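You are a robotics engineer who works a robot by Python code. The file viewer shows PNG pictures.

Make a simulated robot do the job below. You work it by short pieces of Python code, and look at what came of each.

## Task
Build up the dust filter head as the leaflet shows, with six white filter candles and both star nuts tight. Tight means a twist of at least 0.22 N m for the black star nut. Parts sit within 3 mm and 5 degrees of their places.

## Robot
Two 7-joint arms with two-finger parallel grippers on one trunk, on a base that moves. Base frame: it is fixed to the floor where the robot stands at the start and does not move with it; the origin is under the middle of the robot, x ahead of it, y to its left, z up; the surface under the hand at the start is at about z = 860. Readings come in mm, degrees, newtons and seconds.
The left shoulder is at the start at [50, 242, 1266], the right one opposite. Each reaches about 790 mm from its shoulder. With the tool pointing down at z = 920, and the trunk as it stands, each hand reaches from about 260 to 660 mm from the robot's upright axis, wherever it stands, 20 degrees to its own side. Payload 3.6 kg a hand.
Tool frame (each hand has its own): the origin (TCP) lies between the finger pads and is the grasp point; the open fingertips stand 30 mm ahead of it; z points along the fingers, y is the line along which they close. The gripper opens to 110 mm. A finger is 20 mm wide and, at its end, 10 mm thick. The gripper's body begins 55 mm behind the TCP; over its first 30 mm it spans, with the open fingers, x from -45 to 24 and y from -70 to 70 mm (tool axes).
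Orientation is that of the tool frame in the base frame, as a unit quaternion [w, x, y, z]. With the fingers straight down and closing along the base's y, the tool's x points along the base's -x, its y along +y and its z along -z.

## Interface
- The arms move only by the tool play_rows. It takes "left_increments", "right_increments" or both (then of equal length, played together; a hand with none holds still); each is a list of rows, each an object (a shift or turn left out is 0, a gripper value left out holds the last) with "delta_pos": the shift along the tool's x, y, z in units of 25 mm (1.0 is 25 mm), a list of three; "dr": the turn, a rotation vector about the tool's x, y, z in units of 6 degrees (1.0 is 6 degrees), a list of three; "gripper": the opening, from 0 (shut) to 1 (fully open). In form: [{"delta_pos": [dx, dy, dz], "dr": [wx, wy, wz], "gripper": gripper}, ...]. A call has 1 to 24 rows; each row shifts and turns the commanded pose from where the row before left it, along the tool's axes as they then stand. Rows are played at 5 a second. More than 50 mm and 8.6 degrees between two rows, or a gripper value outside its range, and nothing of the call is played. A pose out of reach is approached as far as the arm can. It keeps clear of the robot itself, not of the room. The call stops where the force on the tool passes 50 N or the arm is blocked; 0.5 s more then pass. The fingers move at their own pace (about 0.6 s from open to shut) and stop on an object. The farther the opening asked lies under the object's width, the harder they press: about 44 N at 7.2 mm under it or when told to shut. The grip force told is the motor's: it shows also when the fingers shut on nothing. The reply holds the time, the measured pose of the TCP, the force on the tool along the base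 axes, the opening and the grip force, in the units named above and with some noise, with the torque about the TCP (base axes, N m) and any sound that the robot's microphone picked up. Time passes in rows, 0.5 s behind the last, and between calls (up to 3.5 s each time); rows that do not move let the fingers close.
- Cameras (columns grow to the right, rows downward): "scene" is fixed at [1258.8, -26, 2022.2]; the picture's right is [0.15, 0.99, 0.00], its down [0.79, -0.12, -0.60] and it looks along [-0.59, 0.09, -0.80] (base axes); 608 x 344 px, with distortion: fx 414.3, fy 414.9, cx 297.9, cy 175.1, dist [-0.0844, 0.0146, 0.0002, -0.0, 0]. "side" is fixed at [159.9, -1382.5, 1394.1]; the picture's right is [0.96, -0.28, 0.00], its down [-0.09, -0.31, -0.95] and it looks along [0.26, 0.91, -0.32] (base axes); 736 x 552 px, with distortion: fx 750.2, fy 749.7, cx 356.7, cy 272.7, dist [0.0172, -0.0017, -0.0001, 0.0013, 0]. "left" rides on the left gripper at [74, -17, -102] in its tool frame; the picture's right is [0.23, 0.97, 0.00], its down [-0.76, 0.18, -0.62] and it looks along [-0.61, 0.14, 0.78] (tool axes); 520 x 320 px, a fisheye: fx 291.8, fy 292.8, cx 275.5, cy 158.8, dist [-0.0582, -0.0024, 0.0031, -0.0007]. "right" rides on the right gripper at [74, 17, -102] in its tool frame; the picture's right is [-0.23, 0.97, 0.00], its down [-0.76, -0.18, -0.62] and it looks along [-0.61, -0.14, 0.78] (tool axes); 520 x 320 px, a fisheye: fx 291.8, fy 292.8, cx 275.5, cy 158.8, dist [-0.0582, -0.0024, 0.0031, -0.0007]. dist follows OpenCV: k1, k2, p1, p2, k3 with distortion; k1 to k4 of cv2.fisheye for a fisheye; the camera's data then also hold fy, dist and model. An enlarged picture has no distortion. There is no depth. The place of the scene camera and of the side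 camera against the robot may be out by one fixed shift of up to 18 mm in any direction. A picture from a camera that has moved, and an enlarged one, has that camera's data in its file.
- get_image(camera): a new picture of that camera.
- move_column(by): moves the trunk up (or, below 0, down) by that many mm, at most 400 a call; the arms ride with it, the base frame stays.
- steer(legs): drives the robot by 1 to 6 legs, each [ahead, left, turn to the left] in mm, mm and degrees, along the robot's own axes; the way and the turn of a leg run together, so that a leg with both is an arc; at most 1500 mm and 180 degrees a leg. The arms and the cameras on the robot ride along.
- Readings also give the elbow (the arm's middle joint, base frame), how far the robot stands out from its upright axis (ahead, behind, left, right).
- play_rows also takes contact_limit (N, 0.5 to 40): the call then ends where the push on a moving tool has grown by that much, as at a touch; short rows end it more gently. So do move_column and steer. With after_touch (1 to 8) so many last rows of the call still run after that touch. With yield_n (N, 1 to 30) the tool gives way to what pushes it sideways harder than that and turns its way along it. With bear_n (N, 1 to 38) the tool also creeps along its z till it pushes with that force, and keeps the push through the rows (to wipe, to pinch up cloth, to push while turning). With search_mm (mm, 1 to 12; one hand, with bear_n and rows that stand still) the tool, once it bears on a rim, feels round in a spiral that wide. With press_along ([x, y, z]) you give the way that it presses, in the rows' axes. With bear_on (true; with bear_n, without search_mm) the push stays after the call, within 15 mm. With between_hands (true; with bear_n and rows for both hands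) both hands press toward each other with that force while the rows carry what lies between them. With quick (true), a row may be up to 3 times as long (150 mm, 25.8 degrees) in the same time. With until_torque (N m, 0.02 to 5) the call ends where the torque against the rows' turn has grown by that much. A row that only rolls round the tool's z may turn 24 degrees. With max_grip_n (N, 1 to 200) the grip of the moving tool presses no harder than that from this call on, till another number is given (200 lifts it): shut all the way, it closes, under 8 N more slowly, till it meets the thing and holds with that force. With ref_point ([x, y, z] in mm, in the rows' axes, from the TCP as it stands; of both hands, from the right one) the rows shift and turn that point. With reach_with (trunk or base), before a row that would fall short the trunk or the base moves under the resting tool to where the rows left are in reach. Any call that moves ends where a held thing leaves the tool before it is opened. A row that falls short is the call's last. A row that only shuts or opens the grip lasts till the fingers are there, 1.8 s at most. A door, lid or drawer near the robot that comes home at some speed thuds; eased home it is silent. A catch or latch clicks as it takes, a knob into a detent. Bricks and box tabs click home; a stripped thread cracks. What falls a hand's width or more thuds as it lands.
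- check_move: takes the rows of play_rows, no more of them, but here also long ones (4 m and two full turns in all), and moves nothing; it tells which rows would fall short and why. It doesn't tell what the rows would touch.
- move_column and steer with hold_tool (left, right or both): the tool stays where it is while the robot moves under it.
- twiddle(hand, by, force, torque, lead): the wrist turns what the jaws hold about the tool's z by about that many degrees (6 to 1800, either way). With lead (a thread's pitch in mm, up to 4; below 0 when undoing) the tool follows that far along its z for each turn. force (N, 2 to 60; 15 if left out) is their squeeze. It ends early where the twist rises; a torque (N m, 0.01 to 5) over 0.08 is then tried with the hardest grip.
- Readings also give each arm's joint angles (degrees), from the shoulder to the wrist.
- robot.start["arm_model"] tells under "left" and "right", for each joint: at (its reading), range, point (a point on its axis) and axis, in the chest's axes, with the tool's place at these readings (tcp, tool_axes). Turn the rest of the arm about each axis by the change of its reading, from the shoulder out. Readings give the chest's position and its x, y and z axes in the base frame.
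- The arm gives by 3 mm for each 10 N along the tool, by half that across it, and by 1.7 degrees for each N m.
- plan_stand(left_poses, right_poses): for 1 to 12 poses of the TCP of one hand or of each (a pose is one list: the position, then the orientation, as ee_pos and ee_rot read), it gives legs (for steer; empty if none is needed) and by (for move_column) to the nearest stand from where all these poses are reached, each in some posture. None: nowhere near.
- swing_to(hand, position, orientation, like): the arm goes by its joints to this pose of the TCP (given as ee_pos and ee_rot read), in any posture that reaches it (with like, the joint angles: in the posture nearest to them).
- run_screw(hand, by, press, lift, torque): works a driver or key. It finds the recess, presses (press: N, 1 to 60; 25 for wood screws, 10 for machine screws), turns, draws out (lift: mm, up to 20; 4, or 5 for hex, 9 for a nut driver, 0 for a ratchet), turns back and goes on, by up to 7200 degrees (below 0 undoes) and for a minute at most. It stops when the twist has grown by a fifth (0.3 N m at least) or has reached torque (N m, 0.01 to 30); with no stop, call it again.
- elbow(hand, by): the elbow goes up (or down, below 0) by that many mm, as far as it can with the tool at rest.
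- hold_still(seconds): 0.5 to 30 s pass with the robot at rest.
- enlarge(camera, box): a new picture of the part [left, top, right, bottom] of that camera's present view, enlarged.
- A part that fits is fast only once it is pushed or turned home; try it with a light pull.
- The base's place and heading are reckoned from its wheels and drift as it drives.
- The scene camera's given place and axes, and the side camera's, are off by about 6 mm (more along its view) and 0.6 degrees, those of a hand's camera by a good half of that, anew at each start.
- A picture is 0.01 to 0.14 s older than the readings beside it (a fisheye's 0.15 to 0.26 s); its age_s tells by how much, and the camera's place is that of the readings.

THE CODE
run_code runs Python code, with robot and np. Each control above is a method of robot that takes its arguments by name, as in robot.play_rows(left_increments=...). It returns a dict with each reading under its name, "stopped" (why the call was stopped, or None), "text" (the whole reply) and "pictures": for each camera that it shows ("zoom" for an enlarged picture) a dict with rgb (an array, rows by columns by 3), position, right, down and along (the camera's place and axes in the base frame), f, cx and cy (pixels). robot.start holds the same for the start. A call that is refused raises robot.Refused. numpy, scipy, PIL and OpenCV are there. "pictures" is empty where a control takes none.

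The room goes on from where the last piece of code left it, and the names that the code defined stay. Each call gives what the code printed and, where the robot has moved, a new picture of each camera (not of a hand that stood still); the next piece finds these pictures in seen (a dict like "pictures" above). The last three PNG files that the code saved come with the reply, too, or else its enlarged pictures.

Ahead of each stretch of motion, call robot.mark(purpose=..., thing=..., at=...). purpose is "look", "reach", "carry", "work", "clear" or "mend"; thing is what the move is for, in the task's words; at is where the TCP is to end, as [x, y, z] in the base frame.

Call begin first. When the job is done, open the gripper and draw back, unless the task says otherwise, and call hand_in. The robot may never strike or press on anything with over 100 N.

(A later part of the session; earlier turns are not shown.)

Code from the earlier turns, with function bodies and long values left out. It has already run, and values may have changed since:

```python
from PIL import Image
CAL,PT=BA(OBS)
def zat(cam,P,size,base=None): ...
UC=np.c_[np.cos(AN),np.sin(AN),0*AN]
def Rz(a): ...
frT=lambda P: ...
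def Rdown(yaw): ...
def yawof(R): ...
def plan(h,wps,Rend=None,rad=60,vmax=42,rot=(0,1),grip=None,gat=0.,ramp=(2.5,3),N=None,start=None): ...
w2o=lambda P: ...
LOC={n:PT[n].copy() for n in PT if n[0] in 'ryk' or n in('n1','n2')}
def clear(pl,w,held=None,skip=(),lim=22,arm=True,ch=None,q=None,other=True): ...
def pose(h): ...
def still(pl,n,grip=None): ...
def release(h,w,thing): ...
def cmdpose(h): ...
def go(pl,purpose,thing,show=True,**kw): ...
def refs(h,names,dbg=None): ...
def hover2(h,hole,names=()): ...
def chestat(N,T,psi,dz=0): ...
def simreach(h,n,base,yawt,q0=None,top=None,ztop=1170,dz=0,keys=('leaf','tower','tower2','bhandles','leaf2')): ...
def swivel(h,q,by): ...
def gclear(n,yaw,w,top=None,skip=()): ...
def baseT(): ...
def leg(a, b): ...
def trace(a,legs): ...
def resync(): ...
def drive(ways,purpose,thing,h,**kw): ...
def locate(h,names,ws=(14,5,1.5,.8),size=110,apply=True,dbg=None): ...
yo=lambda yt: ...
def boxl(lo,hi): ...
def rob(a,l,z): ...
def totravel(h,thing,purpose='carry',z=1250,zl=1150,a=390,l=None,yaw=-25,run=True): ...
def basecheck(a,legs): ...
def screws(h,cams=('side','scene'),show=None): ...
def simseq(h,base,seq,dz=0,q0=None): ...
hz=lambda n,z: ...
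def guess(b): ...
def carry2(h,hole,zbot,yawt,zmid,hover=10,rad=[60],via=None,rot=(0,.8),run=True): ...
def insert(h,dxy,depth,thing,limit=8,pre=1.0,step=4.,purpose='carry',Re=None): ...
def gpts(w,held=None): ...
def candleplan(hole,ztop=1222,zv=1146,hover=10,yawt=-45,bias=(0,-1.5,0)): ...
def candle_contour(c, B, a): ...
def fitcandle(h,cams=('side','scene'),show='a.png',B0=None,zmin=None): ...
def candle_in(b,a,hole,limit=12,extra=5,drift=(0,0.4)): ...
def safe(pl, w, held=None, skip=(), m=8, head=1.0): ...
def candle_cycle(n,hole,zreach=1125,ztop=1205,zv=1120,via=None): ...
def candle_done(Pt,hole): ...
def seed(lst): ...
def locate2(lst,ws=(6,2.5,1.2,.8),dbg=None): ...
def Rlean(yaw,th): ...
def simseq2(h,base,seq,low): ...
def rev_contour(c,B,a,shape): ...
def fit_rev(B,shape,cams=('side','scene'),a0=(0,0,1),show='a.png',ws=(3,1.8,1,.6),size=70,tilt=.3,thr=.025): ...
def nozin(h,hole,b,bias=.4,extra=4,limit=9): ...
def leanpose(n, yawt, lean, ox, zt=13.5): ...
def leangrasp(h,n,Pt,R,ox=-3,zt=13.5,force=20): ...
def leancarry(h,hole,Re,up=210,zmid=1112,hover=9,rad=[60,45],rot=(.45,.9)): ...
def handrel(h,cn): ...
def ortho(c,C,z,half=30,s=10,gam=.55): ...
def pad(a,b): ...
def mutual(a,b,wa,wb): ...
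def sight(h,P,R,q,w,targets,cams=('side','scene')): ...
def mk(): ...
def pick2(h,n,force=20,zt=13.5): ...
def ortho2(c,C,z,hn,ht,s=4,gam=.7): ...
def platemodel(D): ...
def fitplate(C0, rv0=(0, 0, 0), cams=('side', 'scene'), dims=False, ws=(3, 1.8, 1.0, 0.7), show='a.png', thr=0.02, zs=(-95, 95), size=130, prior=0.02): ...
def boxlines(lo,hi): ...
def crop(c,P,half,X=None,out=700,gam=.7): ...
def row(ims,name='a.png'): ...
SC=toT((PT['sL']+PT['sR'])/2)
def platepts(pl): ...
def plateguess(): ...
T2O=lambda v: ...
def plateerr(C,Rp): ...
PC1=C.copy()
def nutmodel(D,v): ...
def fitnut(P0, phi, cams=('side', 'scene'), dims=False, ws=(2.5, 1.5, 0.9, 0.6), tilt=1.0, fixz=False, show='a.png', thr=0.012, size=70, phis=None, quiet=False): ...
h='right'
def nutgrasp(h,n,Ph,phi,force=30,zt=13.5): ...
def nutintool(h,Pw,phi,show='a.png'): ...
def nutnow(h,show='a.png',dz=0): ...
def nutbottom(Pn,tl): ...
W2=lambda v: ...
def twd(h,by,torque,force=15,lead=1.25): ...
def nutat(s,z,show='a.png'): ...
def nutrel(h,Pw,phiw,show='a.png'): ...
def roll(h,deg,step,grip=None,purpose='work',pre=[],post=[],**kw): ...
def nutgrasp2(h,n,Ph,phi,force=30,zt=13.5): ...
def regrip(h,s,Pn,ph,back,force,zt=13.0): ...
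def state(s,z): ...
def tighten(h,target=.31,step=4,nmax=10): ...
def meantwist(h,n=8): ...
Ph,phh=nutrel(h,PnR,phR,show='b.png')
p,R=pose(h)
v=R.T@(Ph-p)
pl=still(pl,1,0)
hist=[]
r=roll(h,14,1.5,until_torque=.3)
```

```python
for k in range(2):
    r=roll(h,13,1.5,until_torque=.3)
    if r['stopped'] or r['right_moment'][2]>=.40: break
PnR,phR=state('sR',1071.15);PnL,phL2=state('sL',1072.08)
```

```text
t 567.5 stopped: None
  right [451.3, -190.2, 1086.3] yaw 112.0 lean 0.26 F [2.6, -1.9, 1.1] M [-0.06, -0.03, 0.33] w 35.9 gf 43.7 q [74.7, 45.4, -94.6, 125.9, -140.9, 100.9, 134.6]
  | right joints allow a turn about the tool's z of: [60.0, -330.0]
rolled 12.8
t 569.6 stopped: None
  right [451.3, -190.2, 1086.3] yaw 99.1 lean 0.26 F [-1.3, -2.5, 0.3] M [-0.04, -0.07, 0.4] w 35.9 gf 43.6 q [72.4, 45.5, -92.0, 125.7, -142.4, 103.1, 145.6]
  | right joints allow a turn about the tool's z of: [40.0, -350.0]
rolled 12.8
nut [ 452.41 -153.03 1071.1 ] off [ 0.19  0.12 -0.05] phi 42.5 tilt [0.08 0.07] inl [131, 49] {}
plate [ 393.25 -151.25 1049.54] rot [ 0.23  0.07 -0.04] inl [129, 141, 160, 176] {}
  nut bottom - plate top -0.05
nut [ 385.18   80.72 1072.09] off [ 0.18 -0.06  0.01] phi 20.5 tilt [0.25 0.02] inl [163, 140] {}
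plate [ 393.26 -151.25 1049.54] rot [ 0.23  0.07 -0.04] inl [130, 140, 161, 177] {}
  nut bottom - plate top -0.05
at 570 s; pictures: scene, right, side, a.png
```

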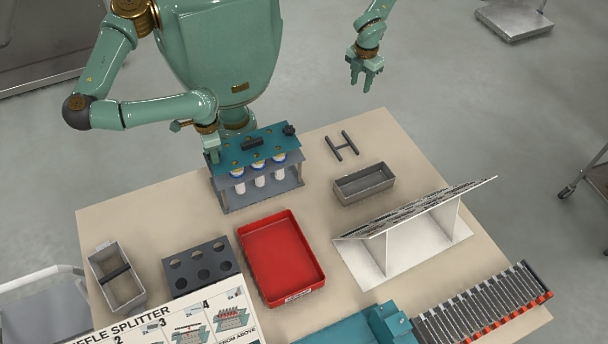

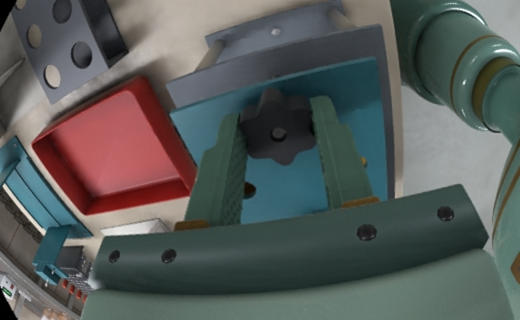

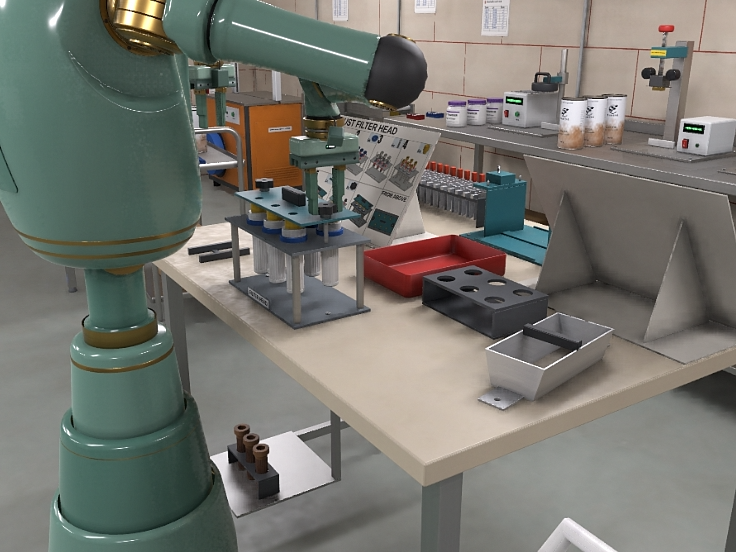

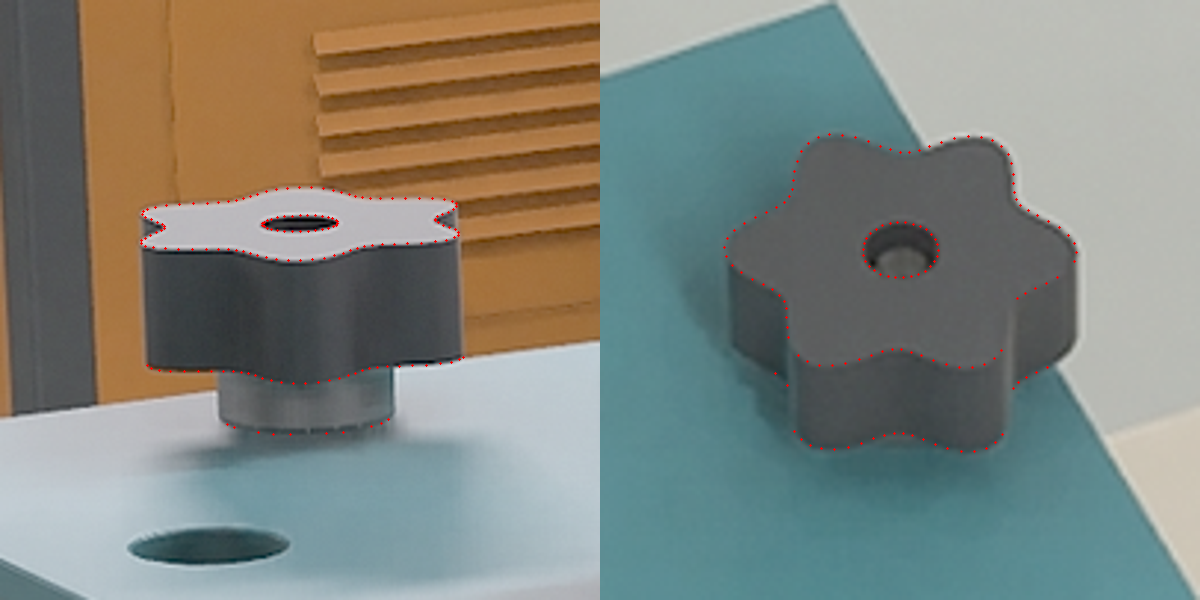

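```python
LOC['n1']=PnR.copy();LOC['n2']=PnL.copy()
release(h,58,'black star nut')
p,R=cmdpose(h)
pl=plan(h,[p+[0,0,70],w2o(frT([385,-470,1185]))],Rz(70)@Rdown(yawof(R)),rad=[40],rot=(.25,1),start=(p,R))
clear(pl,58);safe(pl,58,m=4)
go(pl,'clear','black star nut')
PnR,phR=state('sR',1071.1);PnL,phL2=state('sL',1072.08)
Pc=frT([392,-150,1020])
cs=zat('scene',Pc,210);cd=zat('side',Pc,300)
Image.fromarray(cs['rgb']).resize((1216,688),Image.BICUBIC).save('b.png');Image.fromarray(cd['rgb']).resize((1104,828),Image.BICUBIC).save('c.png')
```

```text
q end [  95.   84.  -96.  131. -125.  106.   40.] ikerr 0.0
  rows 14 clear: [(4.5, 'fing', 'plate', 'row 0.0'), (8.7, 'fing', 'n1', 'row 0.0'), (388, 'hand', 'other hand', '')]
t 573.4 stopped: None
  right [489.4, -383.3, 1185.0] yaw 168.2 lean 0.00 F [1.2, 0.4, 1.0] M [-0.03, 0.01, -0.03] w 57.7 gf 0.0 q [92.9, 83.9, -94.4, 130.3, -125.4, 106.2, 40.0]
  | right joints allow a turn about the tool's z of: [130.0, -210.0]
  err to aim [array([ 0.54,  1.29, -1.17])] true-cmd [array([ 0.54,  1.29, -1.17])]
nut [ 452.43 -153.08 1071.1 ] off [0.21 0.06 0.  ] phi 42.2 tilt [0.1  0.03] inl [148, 132] {}
plate [ 393.25 -151.26 1049.55] rot [ 0.23  0.06 -0.05] inl [159, 168, 174, 173] {}
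  nut bottom - plate top -0.07
nut [ 385.18   80.72 1072.09] off [ 0.18 -0.07  0.01] phi 20.6 tilt [0.25 0.02] inl [163, 138] {}
plate [ 393.25 -151.26 1049.55] rot [ 0.23  0.06 -0.05] inl [159, 166, 174, 175] {}
  nut bottom - plate top -0.05
at 573 s; pictures: scene, right, side, a.png, b.png, c.png
```

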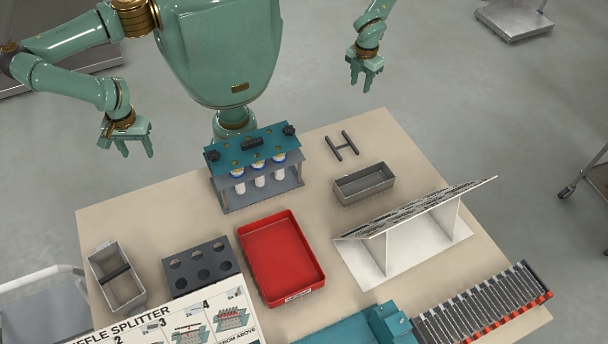

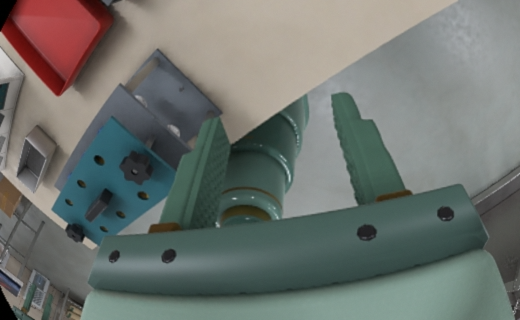

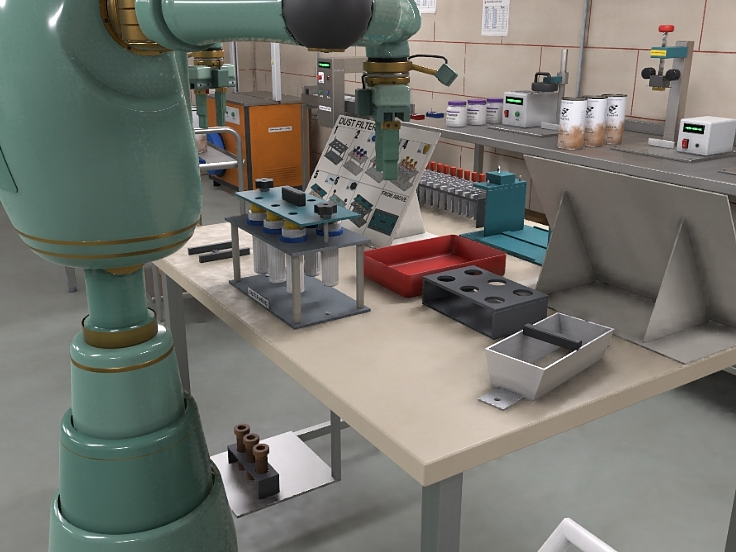

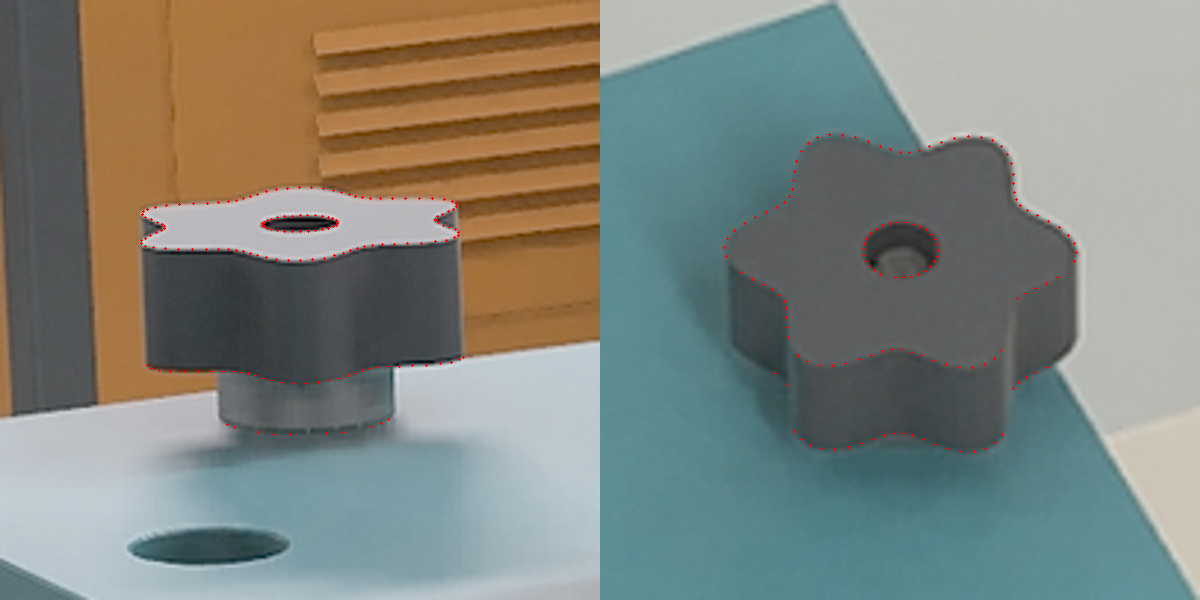

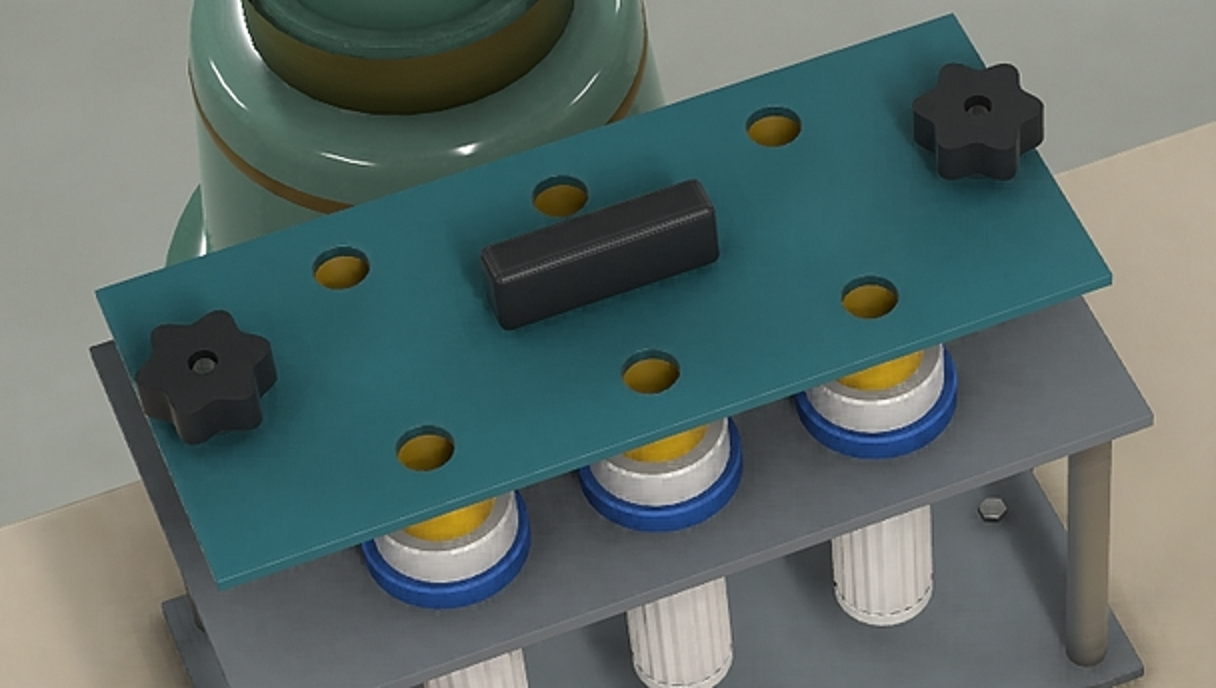

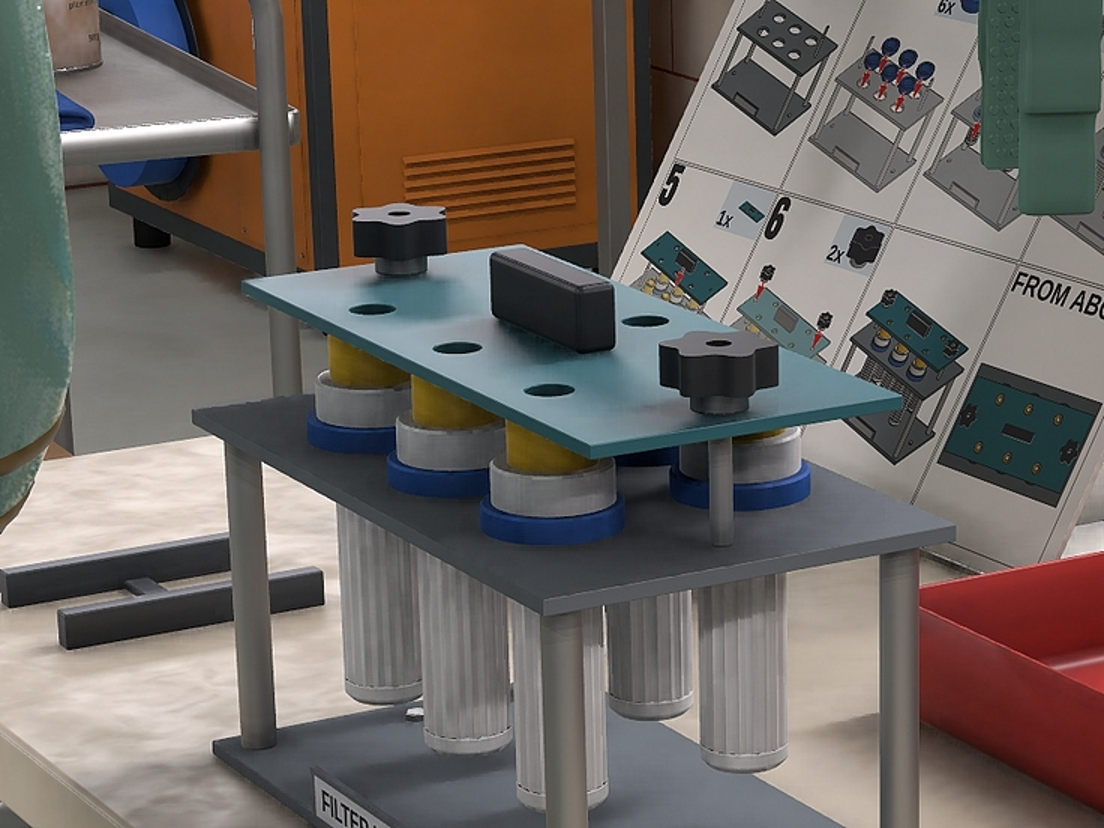

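```python
ims=[]
for cam,hs in(('side',('hN3','hN2','hN1')),('scene',('hF1','hF2','hF3'))):
    rowi=[]
    for k in hs:
        P=PT[k]+[0,0,20];c=zat(cam,P,80);v=c['position']-P;v[2]=0;v/=np.linalg.norm(v);U0=UC[::2];U0=U0[U0@v>-.05]
        X=np.concatenate([U0*r+np.r_[PT[k][:2],z] for r,z in((25,1001.6),(21.3,1010.7),(15.9,1024.7))])
        rowi.append(crop(c,P,34,X,out=520))
    ims.append(rowi)
W=Image.new('RGB',(1560,1040))
for j,rw in enumerate(ims):
    for i,im in enumerate(rw): W.paste(im,(520*i,520*j))
W.save('a.png');print('plate off',np.round(PC1[:2]-SC[:2],1))
```

```text
plate off [ 1.  -0.6]
at 573 s; pictures: a.png
```

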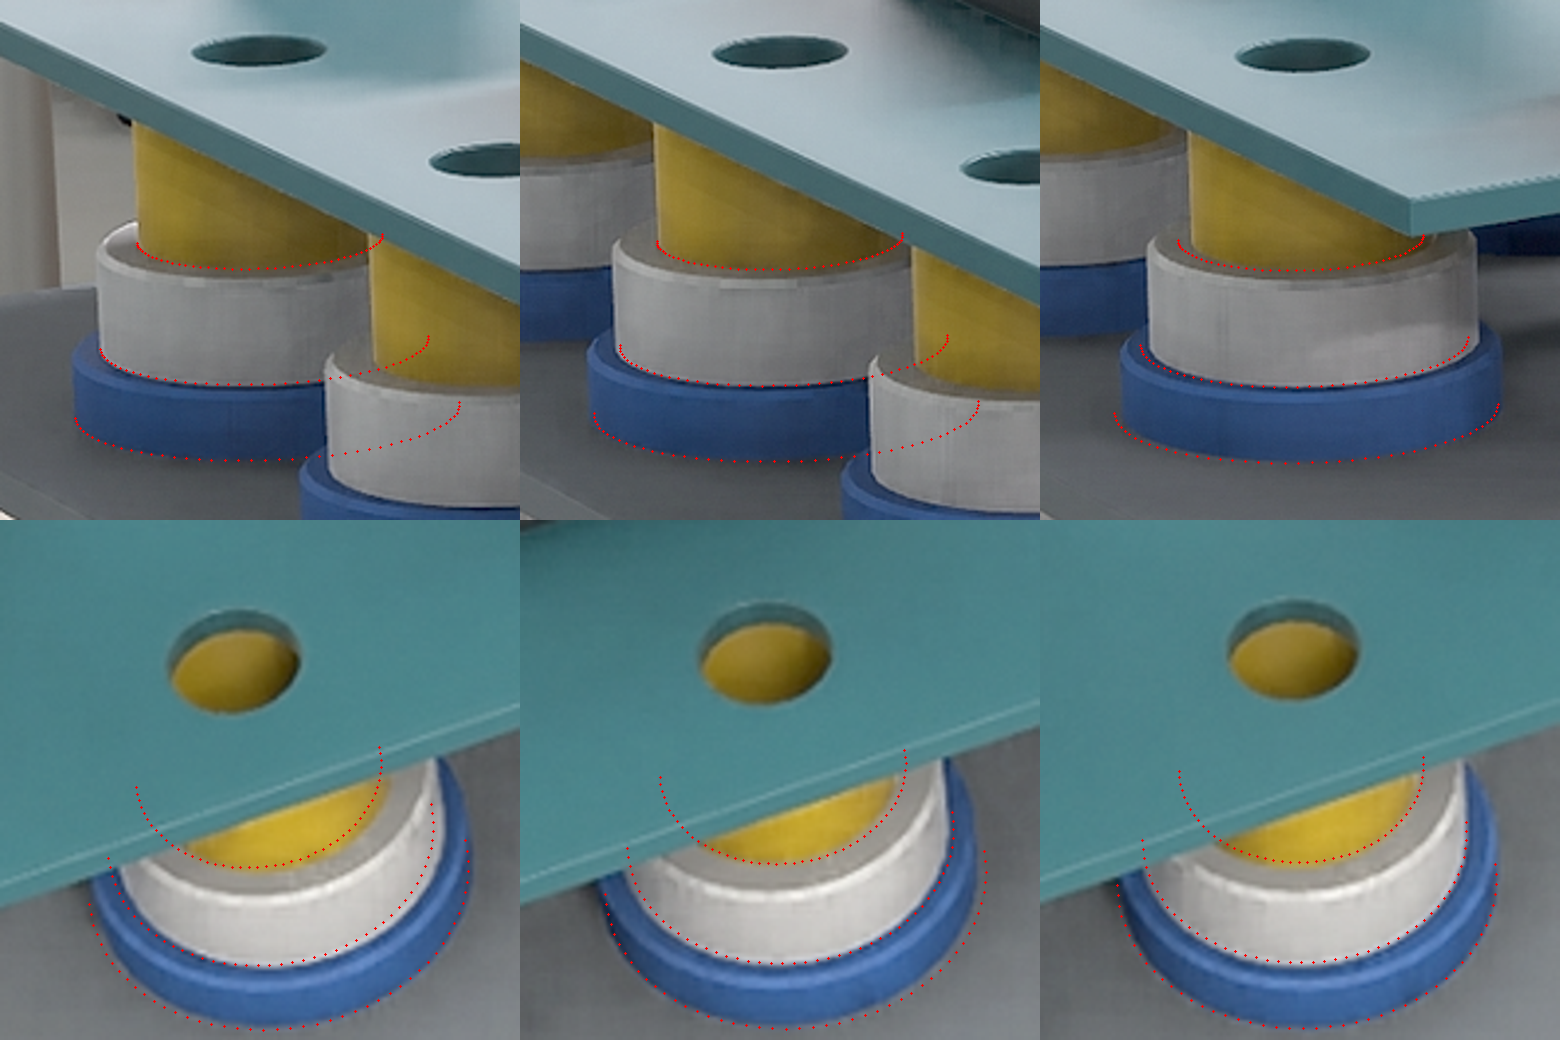

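Request:
hand_in()

```text
Handed in.
```

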